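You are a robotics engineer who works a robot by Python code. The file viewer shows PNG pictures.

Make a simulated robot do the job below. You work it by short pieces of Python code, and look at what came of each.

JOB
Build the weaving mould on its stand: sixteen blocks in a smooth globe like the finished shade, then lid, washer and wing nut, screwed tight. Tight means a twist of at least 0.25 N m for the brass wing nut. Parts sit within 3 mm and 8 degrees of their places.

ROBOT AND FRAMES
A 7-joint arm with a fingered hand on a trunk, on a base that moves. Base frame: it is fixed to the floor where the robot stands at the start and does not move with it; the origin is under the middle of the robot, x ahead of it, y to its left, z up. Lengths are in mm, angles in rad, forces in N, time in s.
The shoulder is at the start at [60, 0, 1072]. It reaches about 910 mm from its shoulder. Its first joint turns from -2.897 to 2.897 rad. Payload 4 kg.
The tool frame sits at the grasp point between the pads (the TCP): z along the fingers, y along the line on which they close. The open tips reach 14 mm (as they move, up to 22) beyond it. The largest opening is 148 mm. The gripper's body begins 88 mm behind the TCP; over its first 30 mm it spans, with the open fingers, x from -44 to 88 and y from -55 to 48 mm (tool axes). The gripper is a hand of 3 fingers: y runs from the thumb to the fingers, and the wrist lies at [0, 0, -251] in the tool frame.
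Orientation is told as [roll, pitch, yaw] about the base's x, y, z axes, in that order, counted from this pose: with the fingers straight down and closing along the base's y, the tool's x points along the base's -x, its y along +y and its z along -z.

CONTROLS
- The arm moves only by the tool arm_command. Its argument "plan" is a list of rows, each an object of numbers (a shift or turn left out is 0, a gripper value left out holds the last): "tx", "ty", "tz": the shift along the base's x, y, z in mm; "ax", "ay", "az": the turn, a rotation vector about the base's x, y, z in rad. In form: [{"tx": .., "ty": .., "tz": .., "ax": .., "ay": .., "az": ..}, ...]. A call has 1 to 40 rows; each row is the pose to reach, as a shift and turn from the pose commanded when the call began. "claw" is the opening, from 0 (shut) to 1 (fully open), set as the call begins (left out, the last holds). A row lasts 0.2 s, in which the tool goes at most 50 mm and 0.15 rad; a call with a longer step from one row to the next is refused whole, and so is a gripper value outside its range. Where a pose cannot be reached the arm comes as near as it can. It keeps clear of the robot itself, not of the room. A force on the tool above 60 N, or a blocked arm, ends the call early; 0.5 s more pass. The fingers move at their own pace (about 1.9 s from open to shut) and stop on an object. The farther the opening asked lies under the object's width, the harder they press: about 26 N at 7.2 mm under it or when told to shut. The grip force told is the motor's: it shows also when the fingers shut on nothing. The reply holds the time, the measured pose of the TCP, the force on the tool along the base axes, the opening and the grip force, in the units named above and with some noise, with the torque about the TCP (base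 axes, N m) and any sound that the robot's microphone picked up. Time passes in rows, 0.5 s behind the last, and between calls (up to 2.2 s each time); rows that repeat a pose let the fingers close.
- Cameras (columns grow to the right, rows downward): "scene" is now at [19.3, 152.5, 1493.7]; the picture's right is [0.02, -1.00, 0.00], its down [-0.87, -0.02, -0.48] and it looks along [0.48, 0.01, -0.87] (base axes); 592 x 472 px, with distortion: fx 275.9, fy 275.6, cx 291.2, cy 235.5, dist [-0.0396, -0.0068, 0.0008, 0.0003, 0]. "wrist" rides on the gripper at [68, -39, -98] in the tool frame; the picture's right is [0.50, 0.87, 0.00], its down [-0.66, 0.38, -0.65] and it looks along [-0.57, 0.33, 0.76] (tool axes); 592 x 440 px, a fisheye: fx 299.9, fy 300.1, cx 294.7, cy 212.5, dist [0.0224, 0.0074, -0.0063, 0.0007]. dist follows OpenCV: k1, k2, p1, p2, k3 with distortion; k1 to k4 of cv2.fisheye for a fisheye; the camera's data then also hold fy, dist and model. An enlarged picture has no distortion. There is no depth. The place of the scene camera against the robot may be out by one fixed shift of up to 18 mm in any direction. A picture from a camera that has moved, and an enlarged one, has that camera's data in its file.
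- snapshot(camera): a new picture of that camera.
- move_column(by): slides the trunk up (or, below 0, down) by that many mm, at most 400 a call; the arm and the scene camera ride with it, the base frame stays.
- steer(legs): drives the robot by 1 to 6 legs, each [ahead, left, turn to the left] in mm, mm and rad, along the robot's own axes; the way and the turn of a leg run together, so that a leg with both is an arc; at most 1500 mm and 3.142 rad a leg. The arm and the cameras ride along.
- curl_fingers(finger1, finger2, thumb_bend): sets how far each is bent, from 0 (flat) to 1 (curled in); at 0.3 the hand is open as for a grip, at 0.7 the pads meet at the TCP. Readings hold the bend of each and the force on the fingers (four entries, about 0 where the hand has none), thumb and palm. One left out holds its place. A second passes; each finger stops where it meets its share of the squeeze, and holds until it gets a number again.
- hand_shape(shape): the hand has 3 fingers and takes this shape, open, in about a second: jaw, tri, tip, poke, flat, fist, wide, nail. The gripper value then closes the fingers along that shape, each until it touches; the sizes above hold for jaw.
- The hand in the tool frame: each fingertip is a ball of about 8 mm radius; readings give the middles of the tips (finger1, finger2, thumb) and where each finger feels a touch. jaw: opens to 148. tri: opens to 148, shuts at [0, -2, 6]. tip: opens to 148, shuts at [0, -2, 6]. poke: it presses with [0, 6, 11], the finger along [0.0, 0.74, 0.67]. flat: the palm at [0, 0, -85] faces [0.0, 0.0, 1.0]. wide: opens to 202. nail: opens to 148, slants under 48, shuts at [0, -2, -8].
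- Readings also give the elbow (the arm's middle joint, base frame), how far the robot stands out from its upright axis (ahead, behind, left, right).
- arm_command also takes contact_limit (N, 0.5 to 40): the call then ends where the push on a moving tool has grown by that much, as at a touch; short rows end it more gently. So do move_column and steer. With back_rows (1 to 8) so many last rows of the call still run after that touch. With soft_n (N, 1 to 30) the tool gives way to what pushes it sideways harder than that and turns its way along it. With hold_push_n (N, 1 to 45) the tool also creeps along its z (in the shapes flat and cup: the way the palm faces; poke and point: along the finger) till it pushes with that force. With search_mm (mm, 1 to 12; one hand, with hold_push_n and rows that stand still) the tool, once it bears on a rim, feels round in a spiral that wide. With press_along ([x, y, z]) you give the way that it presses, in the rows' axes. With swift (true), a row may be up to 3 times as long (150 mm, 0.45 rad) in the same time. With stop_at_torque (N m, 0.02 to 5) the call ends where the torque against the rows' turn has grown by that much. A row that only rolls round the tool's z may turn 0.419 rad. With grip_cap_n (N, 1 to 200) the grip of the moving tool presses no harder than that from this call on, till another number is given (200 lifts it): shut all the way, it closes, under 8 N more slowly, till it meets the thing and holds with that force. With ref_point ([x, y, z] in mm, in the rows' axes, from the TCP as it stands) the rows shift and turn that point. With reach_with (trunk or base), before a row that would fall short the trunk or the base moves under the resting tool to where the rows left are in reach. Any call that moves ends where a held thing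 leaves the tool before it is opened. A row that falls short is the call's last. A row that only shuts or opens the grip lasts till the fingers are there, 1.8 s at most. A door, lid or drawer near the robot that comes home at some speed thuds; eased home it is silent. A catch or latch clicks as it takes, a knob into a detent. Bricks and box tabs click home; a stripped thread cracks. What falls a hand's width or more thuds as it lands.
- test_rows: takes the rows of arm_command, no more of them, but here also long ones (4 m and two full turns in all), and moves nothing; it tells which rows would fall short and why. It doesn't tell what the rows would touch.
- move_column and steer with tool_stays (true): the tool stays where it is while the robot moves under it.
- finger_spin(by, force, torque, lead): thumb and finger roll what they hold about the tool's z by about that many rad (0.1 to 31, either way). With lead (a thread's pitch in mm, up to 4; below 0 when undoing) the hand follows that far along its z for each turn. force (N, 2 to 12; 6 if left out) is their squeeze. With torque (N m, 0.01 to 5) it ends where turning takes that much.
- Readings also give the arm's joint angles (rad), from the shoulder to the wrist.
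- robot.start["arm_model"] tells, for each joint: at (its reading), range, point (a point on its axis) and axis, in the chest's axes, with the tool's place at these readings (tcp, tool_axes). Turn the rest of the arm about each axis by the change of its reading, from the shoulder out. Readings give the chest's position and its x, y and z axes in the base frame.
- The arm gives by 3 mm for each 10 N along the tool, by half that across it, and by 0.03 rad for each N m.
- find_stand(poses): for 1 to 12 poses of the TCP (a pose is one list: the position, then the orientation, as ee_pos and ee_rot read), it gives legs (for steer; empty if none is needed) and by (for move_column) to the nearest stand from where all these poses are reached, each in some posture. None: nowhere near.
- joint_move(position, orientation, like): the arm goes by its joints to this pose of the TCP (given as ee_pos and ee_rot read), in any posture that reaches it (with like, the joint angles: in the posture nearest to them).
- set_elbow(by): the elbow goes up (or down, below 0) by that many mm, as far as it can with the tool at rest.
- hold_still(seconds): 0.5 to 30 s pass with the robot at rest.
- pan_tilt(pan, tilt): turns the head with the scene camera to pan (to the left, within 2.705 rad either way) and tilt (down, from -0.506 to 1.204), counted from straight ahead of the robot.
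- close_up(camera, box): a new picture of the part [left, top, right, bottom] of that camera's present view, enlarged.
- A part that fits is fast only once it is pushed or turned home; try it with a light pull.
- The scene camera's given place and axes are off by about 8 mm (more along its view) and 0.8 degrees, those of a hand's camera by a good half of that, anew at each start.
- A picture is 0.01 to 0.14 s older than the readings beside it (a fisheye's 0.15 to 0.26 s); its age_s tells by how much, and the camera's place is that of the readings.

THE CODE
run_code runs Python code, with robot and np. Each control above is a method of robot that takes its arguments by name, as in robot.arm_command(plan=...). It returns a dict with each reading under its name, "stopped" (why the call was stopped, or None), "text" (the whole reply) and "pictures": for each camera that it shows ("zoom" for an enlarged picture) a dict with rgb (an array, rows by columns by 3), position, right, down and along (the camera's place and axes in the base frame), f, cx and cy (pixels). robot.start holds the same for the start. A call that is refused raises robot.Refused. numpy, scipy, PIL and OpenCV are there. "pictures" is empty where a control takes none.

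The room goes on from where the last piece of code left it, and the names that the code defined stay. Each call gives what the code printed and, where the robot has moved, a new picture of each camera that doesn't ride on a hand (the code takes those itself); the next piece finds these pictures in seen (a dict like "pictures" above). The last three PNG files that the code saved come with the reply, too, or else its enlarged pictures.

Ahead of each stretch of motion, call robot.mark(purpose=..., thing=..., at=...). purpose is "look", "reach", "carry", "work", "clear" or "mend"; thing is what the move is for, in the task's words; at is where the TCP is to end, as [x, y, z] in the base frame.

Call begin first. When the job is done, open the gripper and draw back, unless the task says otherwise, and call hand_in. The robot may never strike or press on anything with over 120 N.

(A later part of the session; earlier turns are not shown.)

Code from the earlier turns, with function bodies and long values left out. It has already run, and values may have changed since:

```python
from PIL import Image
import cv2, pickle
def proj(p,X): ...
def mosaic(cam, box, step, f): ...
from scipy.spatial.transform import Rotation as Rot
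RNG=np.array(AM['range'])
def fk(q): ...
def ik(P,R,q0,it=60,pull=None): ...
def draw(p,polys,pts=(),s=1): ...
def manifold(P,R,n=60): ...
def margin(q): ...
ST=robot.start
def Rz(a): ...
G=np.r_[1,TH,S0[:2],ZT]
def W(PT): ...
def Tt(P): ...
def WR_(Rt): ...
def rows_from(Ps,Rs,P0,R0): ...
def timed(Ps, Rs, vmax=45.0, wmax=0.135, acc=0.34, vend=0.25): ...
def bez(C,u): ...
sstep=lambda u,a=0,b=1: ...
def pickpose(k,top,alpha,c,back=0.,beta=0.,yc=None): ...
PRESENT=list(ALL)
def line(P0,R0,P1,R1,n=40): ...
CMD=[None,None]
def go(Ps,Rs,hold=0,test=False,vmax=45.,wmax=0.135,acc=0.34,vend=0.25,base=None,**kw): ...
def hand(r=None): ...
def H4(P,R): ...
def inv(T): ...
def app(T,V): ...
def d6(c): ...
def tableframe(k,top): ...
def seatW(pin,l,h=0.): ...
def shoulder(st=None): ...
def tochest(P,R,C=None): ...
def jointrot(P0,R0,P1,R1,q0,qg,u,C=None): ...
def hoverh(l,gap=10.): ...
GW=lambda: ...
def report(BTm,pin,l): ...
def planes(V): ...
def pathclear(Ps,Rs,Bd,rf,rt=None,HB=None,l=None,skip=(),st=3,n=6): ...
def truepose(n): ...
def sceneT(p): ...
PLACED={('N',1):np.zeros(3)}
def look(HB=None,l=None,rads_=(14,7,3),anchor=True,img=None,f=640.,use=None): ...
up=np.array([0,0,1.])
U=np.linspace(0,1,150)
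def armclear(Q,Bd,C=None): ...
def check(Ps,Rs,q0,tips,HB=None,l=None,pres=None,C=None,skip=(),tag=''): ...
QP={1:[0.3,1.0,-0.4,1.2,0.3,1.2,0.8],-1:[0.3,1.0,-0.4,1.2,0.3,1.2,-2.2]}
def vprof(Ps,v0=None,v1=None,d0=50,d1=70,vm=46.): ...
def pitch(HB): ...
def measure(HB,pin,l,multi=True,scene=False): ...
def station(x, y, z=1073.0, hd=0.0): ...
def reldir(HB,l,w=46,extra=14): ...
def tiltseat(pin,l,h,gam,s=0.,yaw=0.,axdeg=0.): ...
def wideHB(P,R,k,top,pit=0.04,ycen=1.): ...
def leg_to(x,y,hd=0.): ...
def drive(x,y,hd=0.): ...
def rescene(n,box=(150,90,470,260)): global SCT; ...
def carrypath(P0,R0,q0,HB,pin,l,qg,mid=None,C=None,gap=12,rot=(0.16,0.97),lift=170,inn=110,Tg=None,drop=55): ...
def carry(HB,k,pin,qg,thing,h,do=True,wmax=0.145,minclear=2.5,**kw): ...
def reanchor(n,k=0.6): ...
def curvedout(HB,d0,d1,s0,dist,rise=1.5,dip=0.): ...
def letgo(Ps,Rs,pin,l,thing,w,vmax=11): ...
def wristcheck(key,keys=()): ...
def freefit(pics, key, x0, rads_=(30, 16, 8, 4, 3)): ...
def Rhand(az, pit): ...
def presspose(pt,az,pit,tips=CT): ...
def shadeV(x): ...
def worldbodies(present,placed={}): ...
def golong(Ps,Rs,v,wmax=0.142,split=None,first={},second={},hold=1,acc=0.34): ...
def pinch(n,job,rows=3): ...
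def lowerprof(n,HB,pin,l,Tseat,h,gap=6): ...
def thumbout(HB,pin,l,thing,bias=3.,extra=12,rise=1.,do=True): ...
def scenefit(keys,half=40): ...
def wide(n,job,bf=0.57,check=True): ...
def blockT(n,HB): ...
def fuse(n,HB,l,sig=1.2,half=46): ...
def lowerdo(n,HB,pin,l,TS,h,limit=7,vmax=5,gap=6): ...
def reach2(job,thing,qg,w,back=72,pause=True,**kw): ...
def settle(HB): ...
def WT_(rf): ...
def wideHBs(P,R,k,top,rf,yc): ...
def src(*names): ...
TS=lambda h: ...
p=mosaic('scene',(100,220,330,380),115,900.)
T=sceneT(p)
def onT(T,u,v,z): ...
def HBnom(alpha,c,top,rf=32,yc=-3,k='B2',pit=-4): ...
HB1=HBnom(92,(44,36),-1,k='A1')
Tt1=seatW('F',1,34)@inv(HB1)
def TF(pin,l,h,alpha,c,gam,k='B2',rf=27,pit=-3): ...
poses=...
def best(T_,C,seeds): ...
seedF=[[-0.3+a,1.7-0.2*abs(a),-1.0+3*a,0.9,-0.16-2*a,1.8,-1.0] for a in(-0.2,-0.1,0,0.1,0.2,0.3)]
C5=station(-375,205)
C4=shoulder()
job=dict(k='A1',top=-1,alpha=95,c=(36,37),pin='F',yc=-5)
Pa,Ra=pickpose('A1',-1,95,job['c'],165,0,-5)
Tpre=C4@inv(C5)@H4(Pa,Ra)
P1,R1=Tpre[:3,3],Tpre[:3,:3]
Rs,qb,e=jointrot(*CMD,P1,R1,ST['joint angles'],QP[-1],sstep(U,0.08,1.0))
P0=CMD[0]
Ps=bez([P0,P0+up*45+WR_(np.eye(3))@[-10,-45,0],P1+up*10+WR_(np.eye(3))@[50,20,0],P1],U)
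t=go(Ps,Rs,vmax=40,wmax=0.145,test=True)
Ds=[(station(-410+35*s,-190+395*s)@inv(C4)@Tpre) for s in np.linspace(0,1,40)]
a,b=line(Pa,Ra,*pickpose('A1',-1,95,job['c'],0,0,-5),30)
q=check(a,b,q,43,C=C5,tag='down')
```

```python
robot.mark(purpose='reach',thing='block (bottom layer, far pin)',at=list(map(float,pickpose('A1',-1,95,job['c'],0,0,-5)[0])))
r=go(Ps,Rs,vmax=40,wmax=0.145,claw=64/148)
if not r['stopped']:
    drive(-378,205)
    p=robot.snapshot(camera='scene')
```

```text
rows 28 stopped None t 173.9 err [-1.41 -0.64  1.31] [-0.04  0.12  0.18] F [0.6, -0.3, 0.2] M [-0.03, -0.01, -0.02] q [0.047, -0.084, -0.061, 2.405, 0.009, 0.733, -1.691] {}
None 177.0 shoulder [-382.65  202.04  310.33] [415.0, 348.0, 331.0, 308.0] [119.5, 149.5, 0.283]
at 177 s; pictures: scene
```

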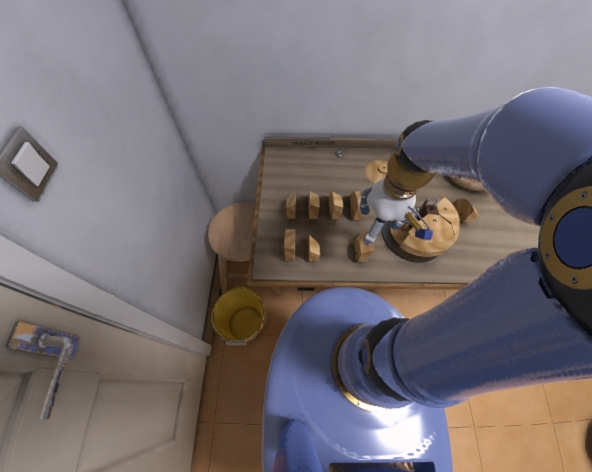

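```python
rescene('S5',(245,115,500,290))
n=look(anchor=False);reanchor(n,0.9)
C=shoulder()
for k in('F1','F1h','F2','F4'):
    q=best(poses[k],C,seedF);print(k,None if q is None else (q,round(margin(q),2)))
C2=C.copy();C2[2,3]-=45
for k in('F1','F1h','F2','F4'):
    q=best(poses[k],C2,seedF);print(k,None if q is None else (q,round(margin(q),2)))
for k in('F1h','F1'):
    T_=poses[k];a,b=line(*CMD,T_[:3,3],T_[:3,:3],8);a=[x+up*80*np.sin(np.pi*i/7) for i,x in enumerate(a)]
    print(k,robot.test_rows(plan=rows_from(a[1:],b[1:],*CMD))['text'])
```

```text
S5 (np.float64(0.24171438212142848), 506) moved [ 1.04 -0.06  0.2 ]
W40 fit [  0.26 572.  ] pic-cmd [ 0.76 -0.91 -0.88] [0.23 0.2  0.2 ] pic-read [ 0.76 -0.91 -0.88] [0.23 0.2  0.2 ]
F1 (array([-0.35,  1.83, -1.19,  0.73,  0.03,  1.81, -1.11]), np.float64(0.19))
F1h (array([-0.45,  1.7 , -1.25,  0.96, -0.05,  1.75, -1.23]), np.float64(0.26))
F2 (array([-0.41,  1.7 , -0.99,  0.93, -0.22,  1.65, -1.03]), np.float64(0.36))
F4 (array([-0.36,  1.68, -1.22,  0.86,  0.02,  1.79, -1.21]), np.float64(0.21))
F1 (array([-0.42,  1.75, -1.21,  0.89,  0.01,  1.75, -1.17]), np.float64(0.26))
F1h (array([-0.49,  1.63, -1.28,  1.04, -0.09,  1.72, -1.29]), np.float64(0.29))
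F2 (array([-0.46,  1.6 , -1.02,  1.04, -0.25,  1.61, -1.08]), np.float64(0.4))
F4 (array([-0.4 ,  1.6 , -1.25,  0.94, -0.02,  1.77, -1.27]), np.float64(0.24))
F1h every row is in reach
fingertips at the last pose, as now bent (base frame): [[614.0, 107.0, 899.0], [678.0, 79.0, 899.0], [647.0, 95.0, 959.0]]
F1 every row is in reach
fingertips at the last pose, as now bent (base frame): [[615.0, 107.0, 812.0], [678.0, 80.0, 812.0], [646.0, 92.0, 872.0]]
at 177 s; pictures: scene, s.png, o.png
```

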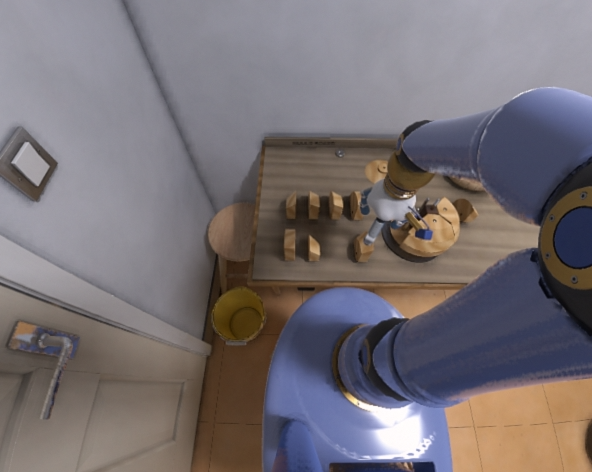

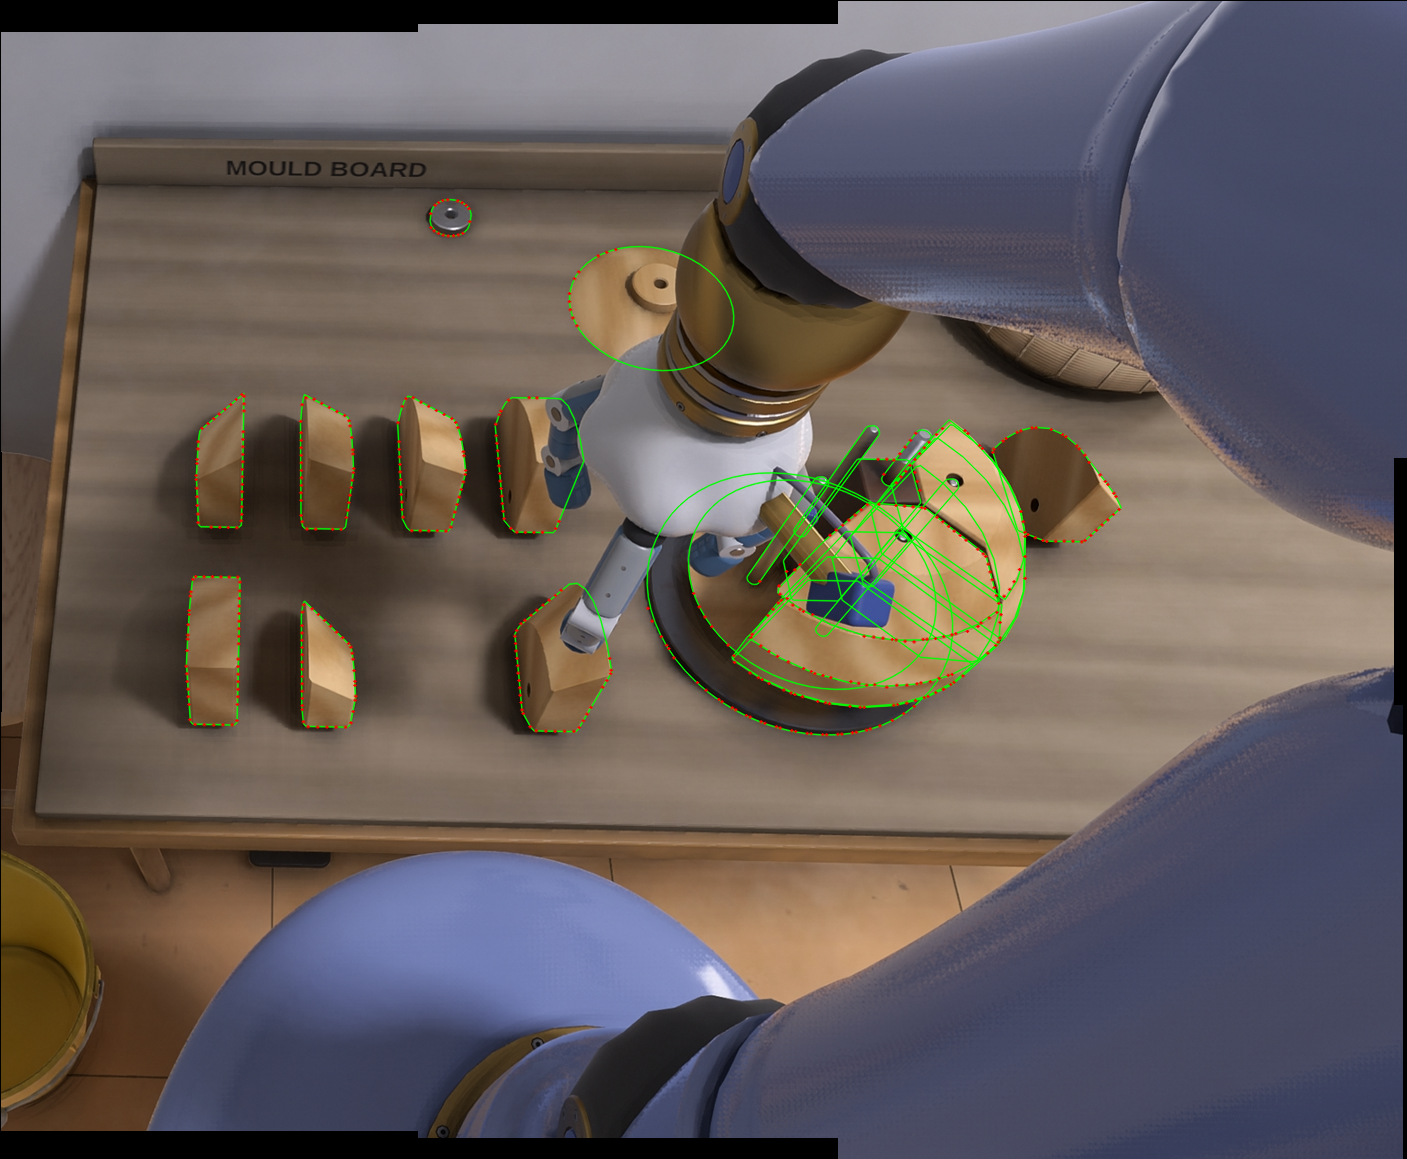

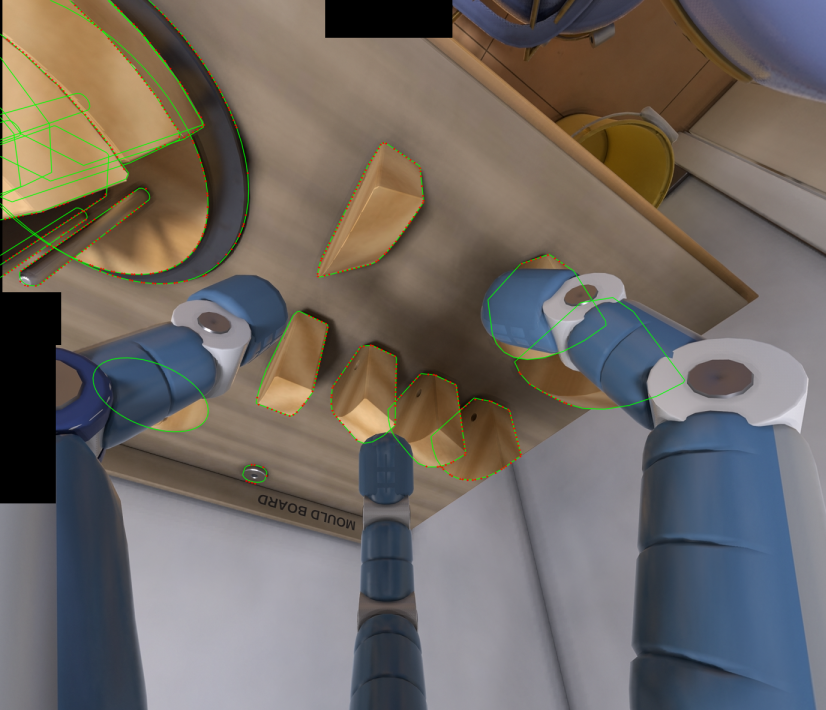

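```python
r=robot.snapshot(camera='scene');pz=mosaic('scene',(330,60,592,330),130,700.)
T=sceneT(pz);q=np.array(ST['joint angles']);C=shoulder();_,_,pts,axs=fk(q)
toT_=lambda X:Tt(app(C,X))
def circ(Xt,rad):
    d=Xt-T['position'];d/=np.linalg.norm(d);a=np.cross(d,[0,0,1.]);a/=np.linalg.norm(a);b=np.cross(d,a);t=np.linspace(0,2*np.pi,30)
    return proj(T,Xt+(np.outer(np.cos(t),a)+np.outer(np.sin(t),b))*rad/G[0])
print(pts.round())
polys=[circ(toT_(pts[4]*(1-s)+pts[5]*s),45) for s in(0.2,0.45,0.7)]+[circ(toT_(pts[5]),50),circ(toT_(pts[6]),50)]
Image.fromarray(draw(T,polys,s=1.2)).save('s.png')
for k in('F1','F2'):
  Q=[q for q in manifold(*tochest(poses[k][:3,3],poses[k][:3,:3],C),120) if abs(q[2])<2.2 and q[1]>-0.6 and q[5]>0];Q.sort(key=lambda q:q[2])
  for q in Q[::max(1,len(Q)//8)]: print(k,q,(Tt(app(C,fk(q)[2][3]))*G[0]).round(),armclear([q],worldbodies([x for x in PRESENT if x!='A1'])))
```

```text
[[  60.    0. -162.]
 [  60.    0.    0.]
 [  52.    0.  101.]
 [  69.   -3.  339.]
 [ 169.  -13.  295.]
 [ 329.  -30.  145.]
 [ 335.  -30.   75.]]
F1 [-0.37  2.06 -1.81  0.73  0.59  1.89 -1.34] [-89. 279. 160.] [('B2', -33), ('B1', -2), ('trunk', 74)]
F1 [-0.37  1.92 -1.43  0.73  0.26  1.83 -1.2 ] [-78. 286. 190.] [('B2', -17), ('B1', 6), ('trunk', 92)]
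F1 [-0.29  1.73 -0.89  0.73 -0.24  1.83 -0.98] [-60. 271. 234.] [('B2', 4), ('B1', 14), ('trunk', 121)]
F1 [-0.23  1.67 -0.68  0.73 -0.44  1.86 -0.9 ] [-55. 258. 248.] [('B2', 12), ('B1', 16), ('trunk', 131)]
F1 [-0.15  1.62 -0.44  0.73 -0.66  1.9  -0.81] [-50. 240. 259.] [('B1', 16), ('B2', 20), ('trunk', 138)]
F1 [-0.12  1.61 -0.35  0.73 -0.74  1.93 -0.79] [-49. 233. 263.] [('B1', 16), ('B2', 23), ('trunk', 140)]
F1 [-0.09  1.6  -0.26  0.73 -0.82  1.95 -0.76] [-48. 225. 265.] [('B1', 16), ('table', 23), ('trunk', 142)]
F1 [-0.08  1.6  -0.24  0.73 -0.84  1.96 -0.75] [-48. 223. 266.] [('B1', 16), ('table', 23), ('trunk', 142)]
F1 [-0.07  1.6  -0.21  0.73 -0.87  1.97 -0.74] [-47. 220. 266.] [('B1', 16), ('table', 23), ('trunk', 143)]
F1 [-0.02  1.59 -0.08  0.73 -0.98  2.01 -0.71] [-47. 209. 268.] [('B1', 15), ('table', 23), ('trunk', 144)]
F2 [-0.5   2.03 -1.69  0.93  0.46  1.69 -1.39] [-99. 317. 166.] [('B2', -26), ('B3', -6), ('trunk', 77)]
F2 [-0.45  1.76 -1.13  0.93 -0.08  1.64 -1.11] [-74. 317. 232.] [('B2', 4), ('B3', 25), ('trunk', 120)]
F2 [-0.41  1.69 -0.99  0.93 -0.22  1.65 -1.03] [-68. 310. 249.] [('B2', 10), ('B1', 31), ('trunk', 131)]
F2 [-0.33  1.6  -0.73  0.93 -0.48  1.7  -0.9 ] [-58. 290. 275.] [('B2', 19), ('B1', 32), ('trunk', 149)]
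F2 [-0.25  1.54 -0.53  0.93 -0.65  1.75 -0.82] [-52. 271. 289.] [('B2', 24), ('B1', 32), ('trunk', 159)]
F2 [-0.18  1.51 -0.36  0.93 -0.81  1.81 -0.76] [-48. 252. 298.] [('B2', 28), ('B1', 33), ('trunk', 165)]
F2 [-0.07  1.48 -0.13  0.93 -1.01  1.89 -0.68] [-45. 225. 305.] [('B1', 32), ('B2', 33), ('trunk', 170)]
F2 [-0.01  1.48 -0.    0.93 -1.12  1.95 -0.65] [-44. 210. 306.] [('B1', 31), ('B2', 35), ('trunk', 170)]
at 177 s; pictures: s.png
```

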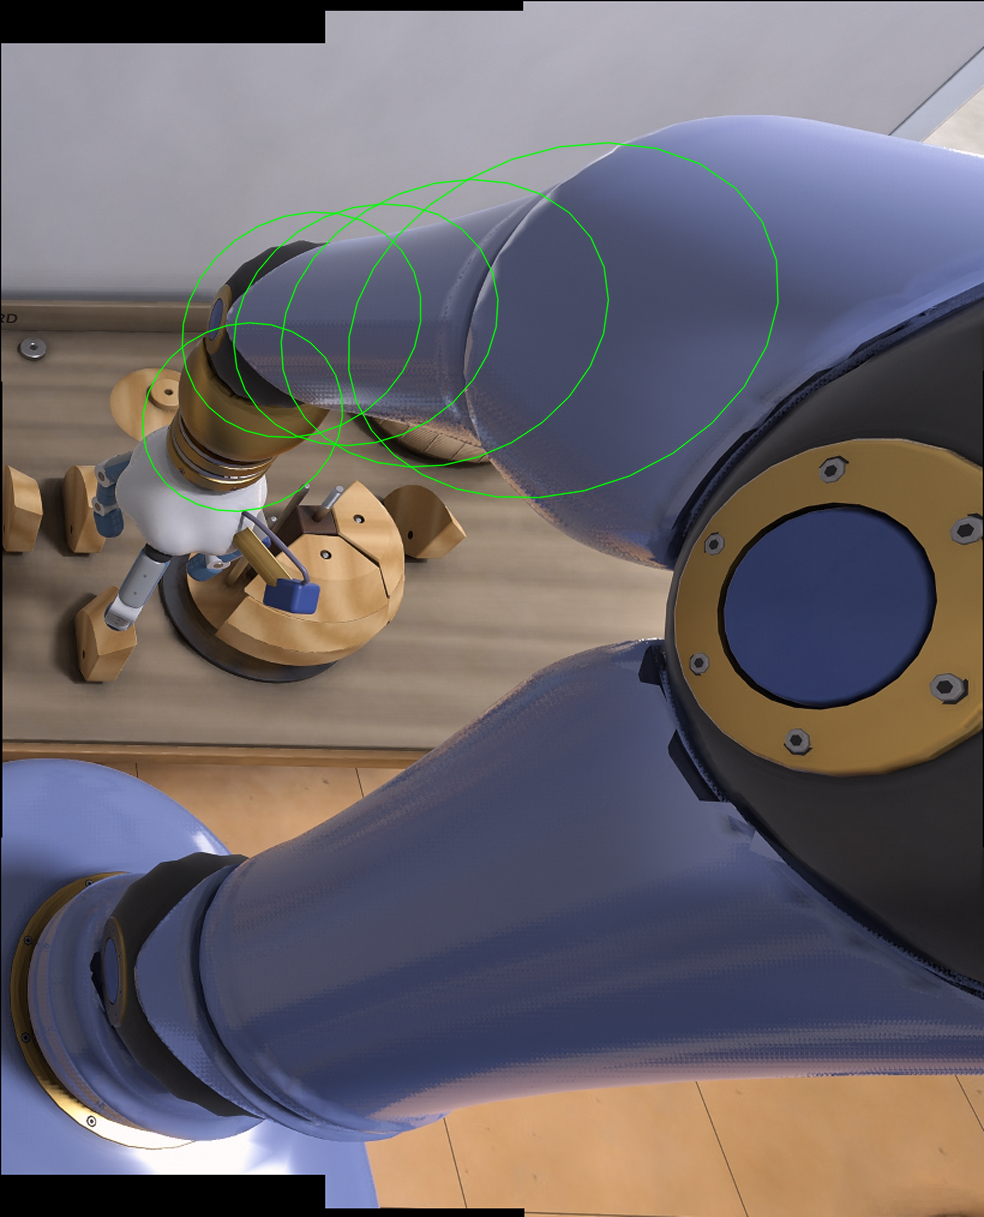

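```python
def armclear(Q,Bd,C=None):
    C=shoulder() if C is None else C;eqs={k:planes(V) for k,V in Bd.items()};best={};tr=1e9
    ss=np.linspace(0,1,9);rr=np.r_[np.interp(ss,[0,.2,.45,.7,1],[55,50,41,38,47]),64,58,58,58]
    for q in Q:
        pts=fk(q)[2];X=np.array([pts[4]*(1-s)+pts[5]*s for s in ss]+[pts[3],(pts[3]+pts[4])/2]+[pts[1]*(1-s)+pts[3]*s for s in(0.6,0.8)])
        tr=min(tr,np.min(np.hypot(np.maximum(np.hypot(X[:9,0]-60,X[:9,1])-168,0),np.maximum(X[:9,2]+162,0))-rr[:9]));X=app(C,X)
        for k,eq in eqs.items(): best[k]=min(best.get(k,1e9),float(np.min(np.max(X@eq[:,:3].T+eq[:,3],1)-rr)))
    return [(k,round(v)) for k,v in sorted(best.items(),key=lambda kv:kv[1])[:2]]+[('trunk',round(tr))]
job=dict(k='A1',top=-1,alpha=96,c=(36,36),pin='F',yc=-5)
P1,R1=pickpose('A1',-1,96,job['c'],0,0,-5);pm=pickpose('A1',-1,96,job['c'],110,0,-5)[0]
Ps=bez([CMD[0],pm,P1],U);Rs=(line(*CMD,P1,R1,60)[1]+[R1]*150)[:len(Ps)]
q=check(Ps,Rs,ST['joint angles'],40,tag='down');v=vprof(Ps,None,22,0,50)
t=go(Ps,Rs,vmax=v,hold=1,test=True);print(t[0],t[1][:100])
if t[1].startswith('every row'):
    go(Ps,Rs,vmax=v,hold=1);n=look(anchor=False);Tn=truepose(n);print([app(inv(tableframe('A1',-1))@Tn,t).round(1) for t in ST['fingertips']])
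```

```text
down rows 6 ik 0.0 margin 0.09 q [ 0.1   0.45 -0.    2.46  0.1   0.12 -1.76] arm [('A1', 153), ('N4s', 167), ('trunk', 144)]
     [('A1', (2.8, 'h15', 0.99)), ('table', (24.2, 'h15', 0.99)), ('N2s', (32.7, 'h37', 0.99)), ('N3s', (32.9, 'h37', 0.99)), ('N4s', (44.2, 'h37', 0.9))]
9 every row is in reach
fingertips at the last pose, as now bent (base frame): [[443.0, 236.0, 794.0],
rows 9 stopped None t 179.0 err [-0.88  0.31  1.05] [ 0.18 -0.02  0.11] F [0.4, 0.3, -0.7] M [-0.03, -0.03, -0.01] q [0.099, 0.445, 0.002, 2.473, 0.091, 0.119, -1.752] {}
W41 fit [  0.23 335.  ] pic-cmd [-0.9   0.79  0.98] [0.1  0.06 0.27] pic-read [-0.02  0.49 -0.08] [-0.08  0.08  0.17]
[array([ 33.9, -25.4,   0.7]), array([ 41.1, -26.1,  69.4]), array([36.9, 33.7, 35. ])]
at 179 s; pictures: scene, o.png
```

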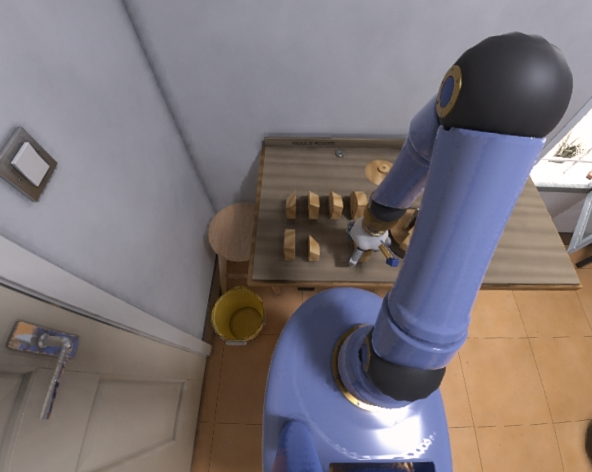

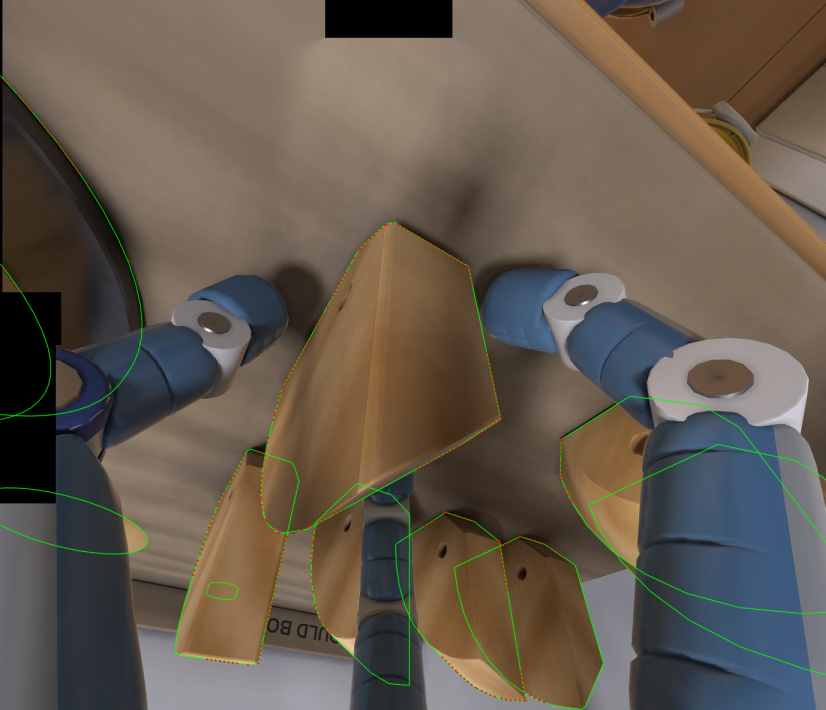

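```python
HB=wide(n,job,bf=0.605)
def settle(HB,to=-3.):
    t=np.array(ST['fingertips']);Cp=H4((t[:2].mean(0)+t[2])/2,np.eye(3));return Cp@d6(np.array([0,-1.5,1,np.radians(to-pitch(HB)[0]),0,0]))@inv(Cp)@HB
HB=settle(HB)
QF=[-0.2,1.55,-0.55,0.95,-0.6,1.85,-0.85]
TS=lambda h:tiltseat('F',1,h,np.interp(h,[34,110],[2.5,1]),0.,0.,51)
carry(HB,'A1','F',QF,'block (bottom layer, far pin)',34,do=False,Tg=TS(hoverh(1,13)),lift=140,inn=60,drop=45,mid=W([20,150,250]),rot=(0.14,0.97))
```

```text
before [array([ 33.9, -25.4,   0.7]), array([ 41.1, -26.1,  69.4]), array([36.9, 33.7, 35. ])]
{'width': 27.9, 'grip_force': 19.2, 'bend': [0.6, 0.59, 0.64], 'finger forces': [10.0, 9.7, 0.1, 0.0, 18.7, 0.0], 'fingertips': [[20.9, 15.1, 5.5], [-24.2, 16.3, 5.5], [-0.1, -23.5, 7.5]], 'touch': [[22.0, 9.9, 6.3], [-24.4, 10.0, 6.4], [0.2, -18.5, 8.0]]}
inhand 143 / 175 shift [ 0.51  3.76 -1.34] turn (pitch,yaw,roll) [3.2  0.14 0.44]
(np.float64(3.2), np.float64(0.4)) [array([ 34.6, -15.8,  15. ]), array([ 39.5, -17.3,  59.8]), array([32.7, 22.5, 36.6])]
carry rows 20 ik 0.0 margin 0.1 q [-0.22  1.41 -0.5   0.99 -0.7   1.87 -0.87] arm [('B1', 92), ('B2', 99), ('trunk', 140)]
     [('pinF', (6.1, 'h15', 0.99)), ('R4s', (10.9, 'blk', 0.99)), ('stud', (11.4, 'blk', 0.99)), ('post', (11.6, 'blk', 0.99)), ('pinL', (19.2, 'h10', 0.99))]
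21 every row is in reach
fingertips at the last pose, as now bent (base frame): [[626.0, 98.0, 906.0],  True
at 180 s; pictures: scene, w.png
```

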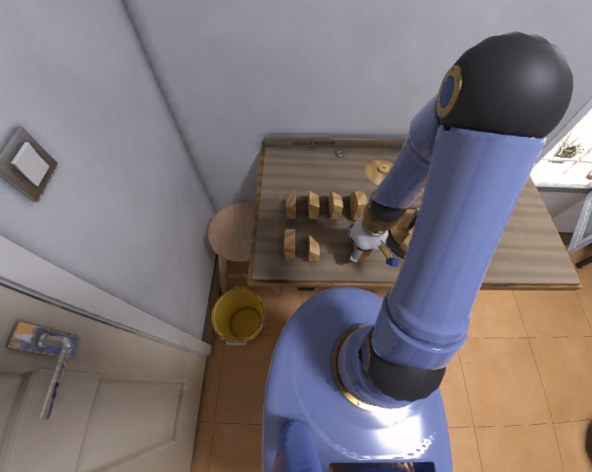

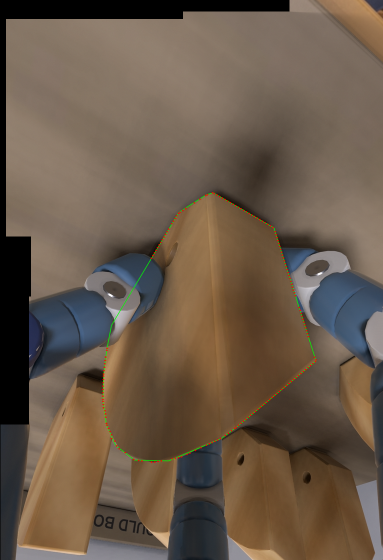

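```python
ok=carry(HB,'A1','F',QF,'block (bottom layer, far pin)',34,Tg=TS(hoverh(1,13)),lift=140,inn=60,drop=45,mid=W([20,150,250]),rot=(0.14,0.97))
if ok:
    n,HB=measure(HB,'F',1,multi=True);fuse(n,HB,1);report(blockT(n,HB),'F',1)
```

```text
carry rows 20 ik 0.0 margin 0.1 q [-0.22  1.41 -0.5   0.99 -0.7   1.87 -0.87] arm [('B1', 92), ('B2', 99), ('trunk', 140)]
     [('pinF', (6.1, 'h15', 0.99)), ('R4s', (10.9, 'blk', 0.99)), ('stud', (11.4, 'blk', 0.99)), ('post', (11.6, 'blk', 0.99)), ('pinL', (19.2, 'h10', 0.99))]
21 every row is in reach
fingertips at the last pose, as now bent (base frame): [[626.0, 98.0, 906.0],  True
rows 21 stopped None t 184.7 err [0.66 1.97 0.91] [0.06 0.19 0.1 ] F [-0.4, 0.0, -1.1] M [0.0, -0.01, 0.0] q [-0.227, 1.398, -0.496, 1.007, -0.705, 1.868, -0.86] {}
{'width': 27.7, 'grip_force': 19.6, 'bend': [0.61, 0.6, 0.64], 'finger forces': [10.0, 10.3, 0.0, 0.0, 19.4, 0.0], 'fingertips': [[20.9, 13.3, 6.5], [-23.2, 13.1, 5.9], [-0.1, -25.2, 9.3]], 'touch': [[20.6, 7.8, 9.2], [-22.6, 8.8, 6.4], [0.0, -19.6, 7.9]]}
inhand 164 / 176 shift [ 0.12 -3.46 -0.39] turn (pitch,yaw,roll) [ 0.28 -0.72 -0.05]
W42 fit [  0.37 447.  ] pic-cmd [-0.3   0.72  0.09] [ 0.12 -0.01  0.38] pic-read [-0.97 -1.26 -0.82] pitch (np.float64(-2.7), np.float64(0.4)) tips [array([ 32.4, -19.1,  15.4]), array([ 37.2, -19.2,  59.2]), array([33.4, 19.4, 36.6])]
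hole offset [  0.09   0.87 126.34] turn [ 0.72 -0.43  1.09]
fuse shift [0.73 0.6  0.1 ] turn [-0.05  0.02 -0.13] cam [0.04 0.02 0.02] pts 53 240 med 0.09
hole offset [  0.82   1.49 126.45] turn [ 0.67 -0.41  0.97]
at 185 s; pictures: scene, o.png, s.png
```

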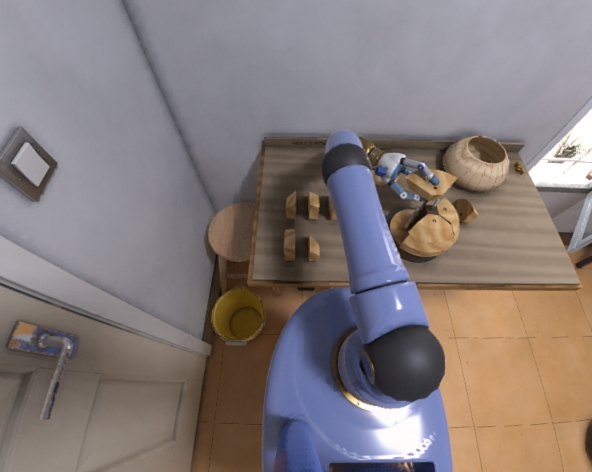

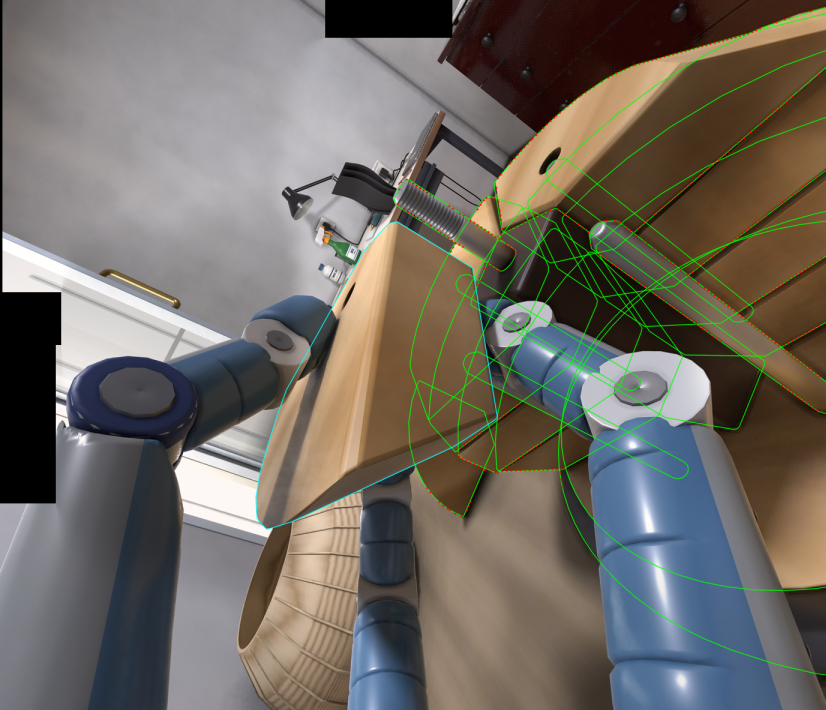

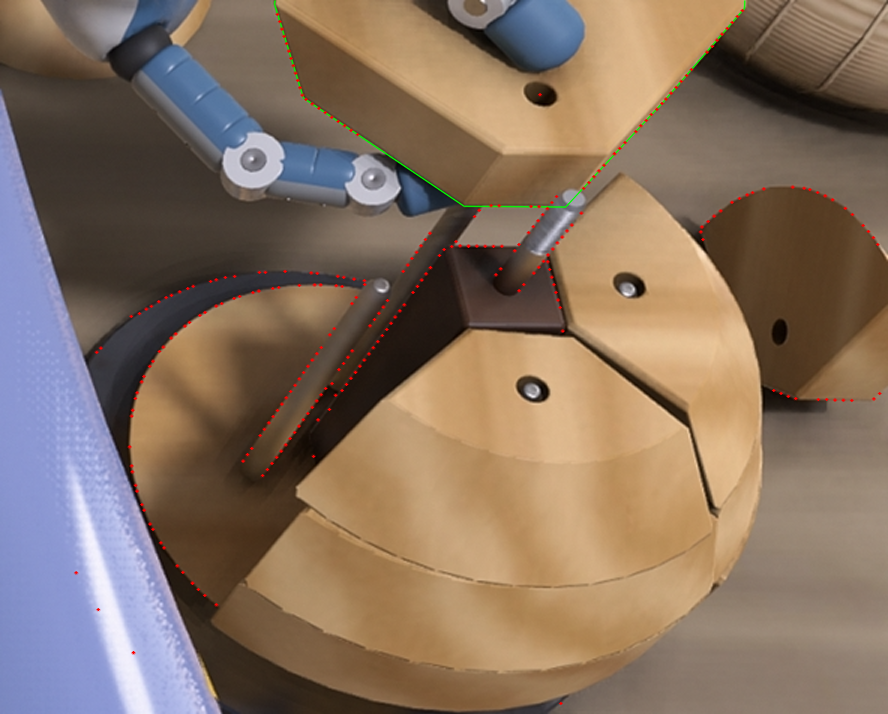

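```python
TS=lambda h:tiltseat('F',1,h,np.interp(h,[34,110],[1.5,0.5]),0.1,np.interp(h,[34,52,100,116],[-0.3,2.3,2.0,1.2]),51)
Ps,Rs=lowerprof(n,HB,'F',1,TS,34);check(Ps,Rs,ST['joint angles'],ST['fingertips'],tag='lower')
v=np.interp(np.arange(len(Ps)-1),[0,22,34,62,73],[5,4,9,9,5])
t=go(Ps,Rs,vmax=v,wmax=0.04,acc=0.6,vend=0.4,hold=1,test=True);print(t[0],t[1][:80])
cl=pathclear(Ps,Rs,worldbodies(PRESENT),ST['fingertips'],skip=('pinF',))[0];print(cl)
if t[1].startswith('every row') and cl[1][0]>1.5:
    r=go(Ps,Rs,vmax=v,wmax=0.04,acc=0.6,vend=0.4,hold=1,contact_limit=8);hand()
    n,HB=measure(HB,'F',1,multi=False)
```

```text
lower rows 5 ik 0.0 margin 0.06 q [-0.14  1.67 -0.46  0.68 -0.66  1.94 -0.83] arm [('table', 16), ('B1', 32), ('trunk', 216)]
     [('pinF', (-1.1, 'h15', 0.24)), ('plate', (2.8, 'h5', 0.99)), ('B1', (6.2, 'h72', 0.93)), ('post', (9.8, 'h14', 0.81)), ('table', (15.9, 'h63', 0.99))]
17 every row is in reach
fingertips at the last pose, as now bent (base frame): [[6
('plate', (2.8, 'h5', 0.99))
rows 17 stopped None t 189.3 err [-0.07  1.66  0.46] [-0.44 -0.01  0.4 ] F [-0.6, 1.9, 0.5] M [-0.07, -0.02, 0.02] q [-0.145, 1.667, -0.464, 0.695, -0.661, 1.939, -0.826] {}
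{'width': 27.7, 'grip_force': 20.0, 'bend': [0.62, 0.61, 0.64], 'finger forces': [9.8, 10.1, 0.0, 0.0, 19.9, 0.1], 'fingertips': [[21.5, 12.7, 5.5], [-22.1, 12.9, 5.3], [-0.1, -25.2, 9.3]], 'touch': [[21.3, 7.7, 9.5], [-22.3, 7.4, 6.3], [-0.4, -21.2, 8.6]]}
inhand 163 / 174 shift [ 0.42 -0.89 -0.21] turn (pitch,yaw,roll) [ 0.   -0.29 -0.89]
W43 fit [  0.27 477.  ] pic-cmd [ 0.54  1.17 -0.46] [-0.31 -0.14  0.17] pic-read [ 0.6  -0.5  -0.92] pitch (np.float64(-2.7), np.float64(-0.6)) tips [array([ 33.3, -19.7,  15.4]), array([ 37.4, -19.5,  58.8]), array([33.2, 18.5, 36.7])]
hole offset [-0.1   0.14 34.44] turn [ 1.35 -0.27 -0.12]
at 189 s; pictures: scene, o.png
```

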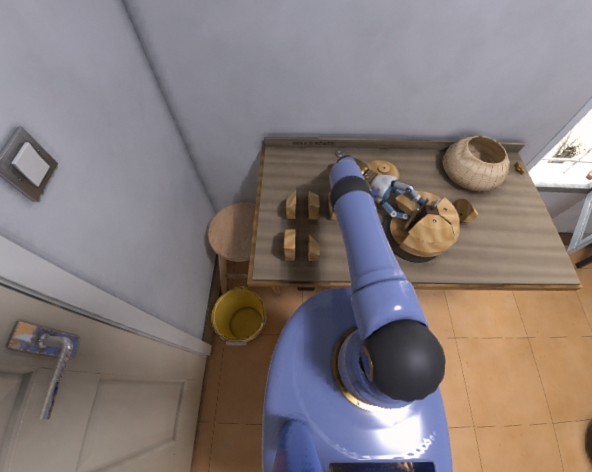

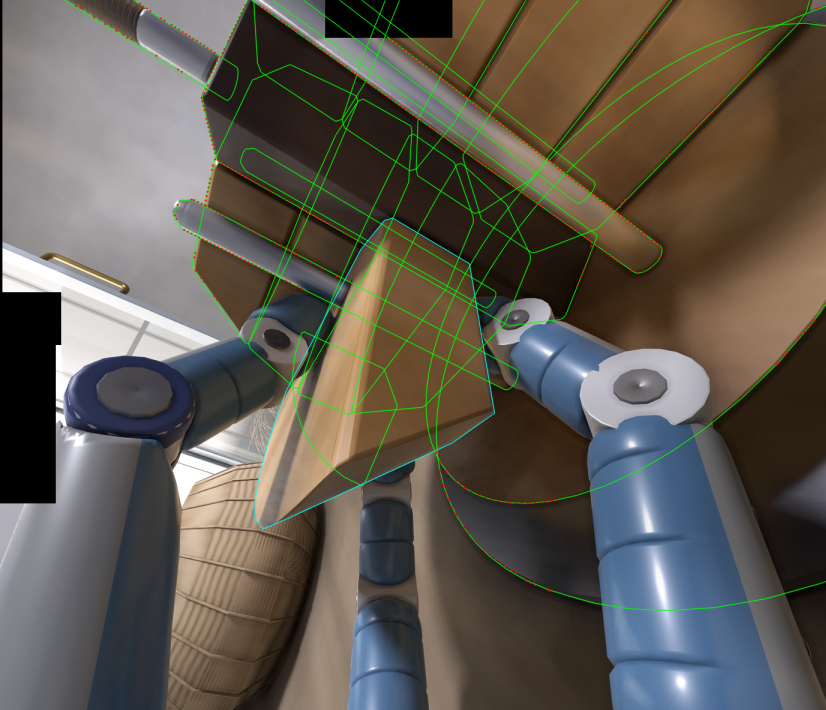

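```python
def spreadout(HB,d,dist,pit,rise=0.,yaw=0.,r0=0.55):
    P0,R0=CMD;A=R0@HB[:3,:3];D=A@[np.cos(np.radians(d)),0,np.sin(np.radians(d))];D[2]=0;D/=np.linalg.norm(D);s=np.linspace(0,1,50)
    Rs=[Rz(np.radians(yaw)*x)@R0@Rot.from_euler('x',-np.radians(pit)*x).as_matrix() for x in s];c=np.array([0,15,6.])
    return np.array([P0+R0@c-R@c+D*dist*x+up*rise*sstep(x,r0,1) for x,R in zip(s,Rs)]),Rs
def openclear(Ps,Rs,v,w0,w1,acc,pres,wmax=0.06,vend=0.3,n=5):
    a,b=timed(Ps,Rs,v,wmax,acc,vend);Bd=worldbodies(pres)
    for i in range(len(a)):
        w=min(w1,w0+78*0.2*(i+1.5));print(i,round(w),[(k,x[0],x[1]) for k,x in pathclear([a[i]],[b[i]],Bd,w/2+8,n=n)])
Ps,Rs=spreadout(HB,4,42,15,rise=4)
check(Ps,Rs,ST['joint angles'],54,tag='out')
PLACED['F',1]=np.zeros(3)
openclear(Ps,Rs,8,30,90,0.3,PRESENT+[('F',1)])
t=go(Ps,Rs,vmax=8,wmax=0.06,acc=0.3,vend=0.3,hold=1,test=True);print(t[0],t[1][:300])
Image.fromarray(cv2.resize(pz['rgb'],None,fx=.1,fy=.1)).save('s.png')
```

```text
out rows 5 ik 0.0 margin 0.06 q [-0.14  1.54 -0.38  0.68 -0.57  1.87 -0.83] arm [('table', 15), ('B1', 31), ('trunk', 215)]
     [('plate', (0.2, 'h6', 0.0)), ('pinF', (3.6, 'h47', 0.0)), ('pinL', (4.3, 'h14', 0.0)), ('post', (4.9, 'h15', 0.0)), ('B1', (6.7, 'h73', 0.0))]
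0 53 [('F1s', -14.7, 'h29'), ('plate', 3.4, 'h6'), ('pinF', 4.7, 'h47'), ('B1', 7.6, 'h72'), ('post', 7.8, 'h15')]
1 69 [('F1s', -13.4, 'h31'), ('plate', 4.1, 'h7'), ('pinF', 7.0, 'h47'), ('post', 8.7, 'h15'), ('B1', 9.3, 'h72')]
2 85 [('F1s', -3.2, 'h31'), ('plate', 4.9, 'h9'), ('pinF', 10.7, 'h47'), ('B1', 13.3, 'h72'), ('pinL', 15.4, 'h15')]
3 90 [('F1s', -0.5, 'h15'), ('plate', 5.3, 'h10'), ('pinF', 14.7, 'h47'), ('B1', 16.4, 'h78'), ('pinL', 20.8, 'h15')]
4 90 [('F1s', -1.0, 'h15'), ('plate', 7.7, 'h11'), ('pinF', 18.7, 'h47'), ('B1', 19.3, 'h61'), ('foot', 26.3, 'h10')]
5 90 [('F1s', -1.5, 'h15'), ('plate', 10.6, 'h13'), ('pinF', 22.3, 'h47'), ('B1', 22.5, 'h61'), ('foot', 29.2, 'h10')]
6 90 [('F1s', -1.8, 'h15'), ('plate', 11.9, 'h15'), ('pinF', 24.8, 'h47'), ('B1', 25.3, 'h61'), ('foot', 30.8, 'h10')]
7 90 [('F1s', -2.0, 'h15'), ('plate', 12.1, 'h15'), ('pinF', 26.2, 'h47'), ('B1', 26.6, 'h61'), ('foot', 31.2, 'h15')]
9 every row is in reach
fingertips at the last pose, as now bent (base frame): [[649.0, 131.0, 821.0], [689.0, 114.0, 820.0], [664.0, 111.0, 856.0]]
at 189 s; pictures: scene, s.png
```

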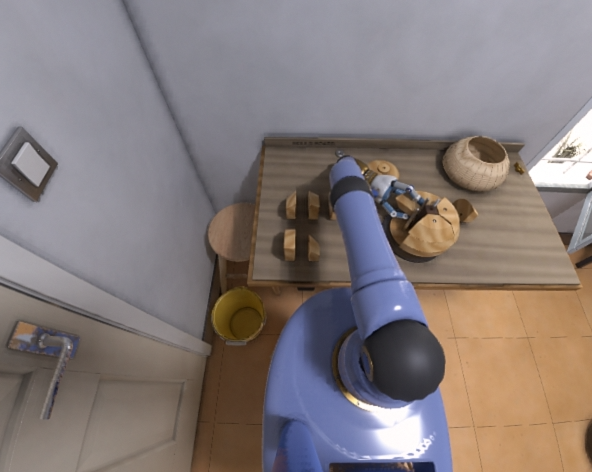

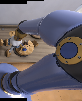

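```python
Ps,Rs=spreadout(HB,-5,42,15,rise=4)
openclear(Ps,Rs,8,30,100,0.3,PRESENT+[('F',1)],n=4)
t=go(Ps,Rs,vmax=8,wmax=0.06,acc=0.3,vend=0.3,hold=1,test=True);print(t[0],t[1][:30])
if t[1].startswith('every row'):
    robot.mark(purpose='clear',thing='block (bottom layer, far pin)',at=list(map(float,Ps[-1])))
    go(Ps,Rs,vmax=8,wmax=0.06,acc=0.3,vend=0.3,hold=1,claw=100/148);PRESENT.append(('F',1));hand()
    n=wristcheck(('F',1));scenefit([('F',1),('R',2),('R',3),('R',4),('N',4)])
```

```text
0 53 [('F1s', -14.9, 'h29'), ('plate', 3.4, 'h6'), ('pinF', 4.5, 'h47'), ('B1', 7.3, 'h72')]
1 69 [('F1s', -14.1, 'h31'), ('plate', 4.2, 'h7'), ('pinF', 6.4, 'h47'), ('B1', 8.3, 'h72')]
2 85 [('F1s', -4.7, 'h31'), ('plate', 4.9, 'h9'), ('pinF', 9.5, 'h47'), ('B1', 11.4, 'h72')]
3 100 [('plate', 4.0, 'h10'), ('F1s', 5.5, 'h31'), ('pinF', 12.4, 'h47'), ('B1', 14.3, 'h78')]
4 100 [('plate', 6.1, 'h12'), ('F1s', 7.8, 'h15'), ('B1', 15.3, 'h61'), ('pinF', 16.1, 'h47')]
5 100 [('F1s', 8.4, 'h15'), ('plate', 8.4, 'h15'), ('B1', 17.8, 'h61'), ('pinF', 19.2, 'h47')]
6 100 [('F1s', 8.8, 'h15'), ('plate', 9.5, 'h15'), ('B1', 20.1, 'h61'), ('pinF', 21.4, 'h47')]
7 100 [('F1s', 9.0, 'h15'), ('plate', 9.7, 'h15'), ('B1', 21.3, 'h61'), ('pinF', 22.7, 'h47')]
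9 every row is in reach
fingerti
rows 9 stopped None t 191.3 err [1.14 0.07 0.43] [-0.4  -0.09  0.22] F [0.9, -0.7, 0.7] M [-0.01, 0.03, 0.04] q [-0.155, 1.52, -0.382, 0.738, -0.565, 1.847, -0.805] {}
{'width': 102.3, 'grip_force': 0.2, 'bend': [0.43, 0.43, 0.42], 'finger forces': [0.0, 0.1, 0.1, 0.2, 0.0, 0.0], 'fingertips': [[51.6, 29.2, 5.7], [-51.1, 29.1, 6.5], [0.4, -58.2, 5.4]]}
W44 fit [  0.53 552.  ] pic-cmd [ 0.82 -0.36 -1.78] [-0.34 -0.19  0.25] pic-read [-0.32 -0.43 -2.21] [ 0.06 -0.1   0.03]
('F', 1) shift [-0.35  0.57] yaw -0.01 up 0.2 n 229 med 0.23
('F', 1) shift [-0.11  0.15] yaw 0.04 up -0.27 n 69 med 0.22
not seen
('R', 3) shift [ 0.5  -0.63] yaw 1.58 up 0.06 n 30 med 0.33
('R', 4) shift [0.66 0.18] yaw -2.03 up 0.08 n 70 med 0.32
('N', 4) shift [ 2.21 -2.25] yaw -4.98 up 2.52 n 187 med 0.14
at 191 s; pictures: scene, o.png, s.png
```

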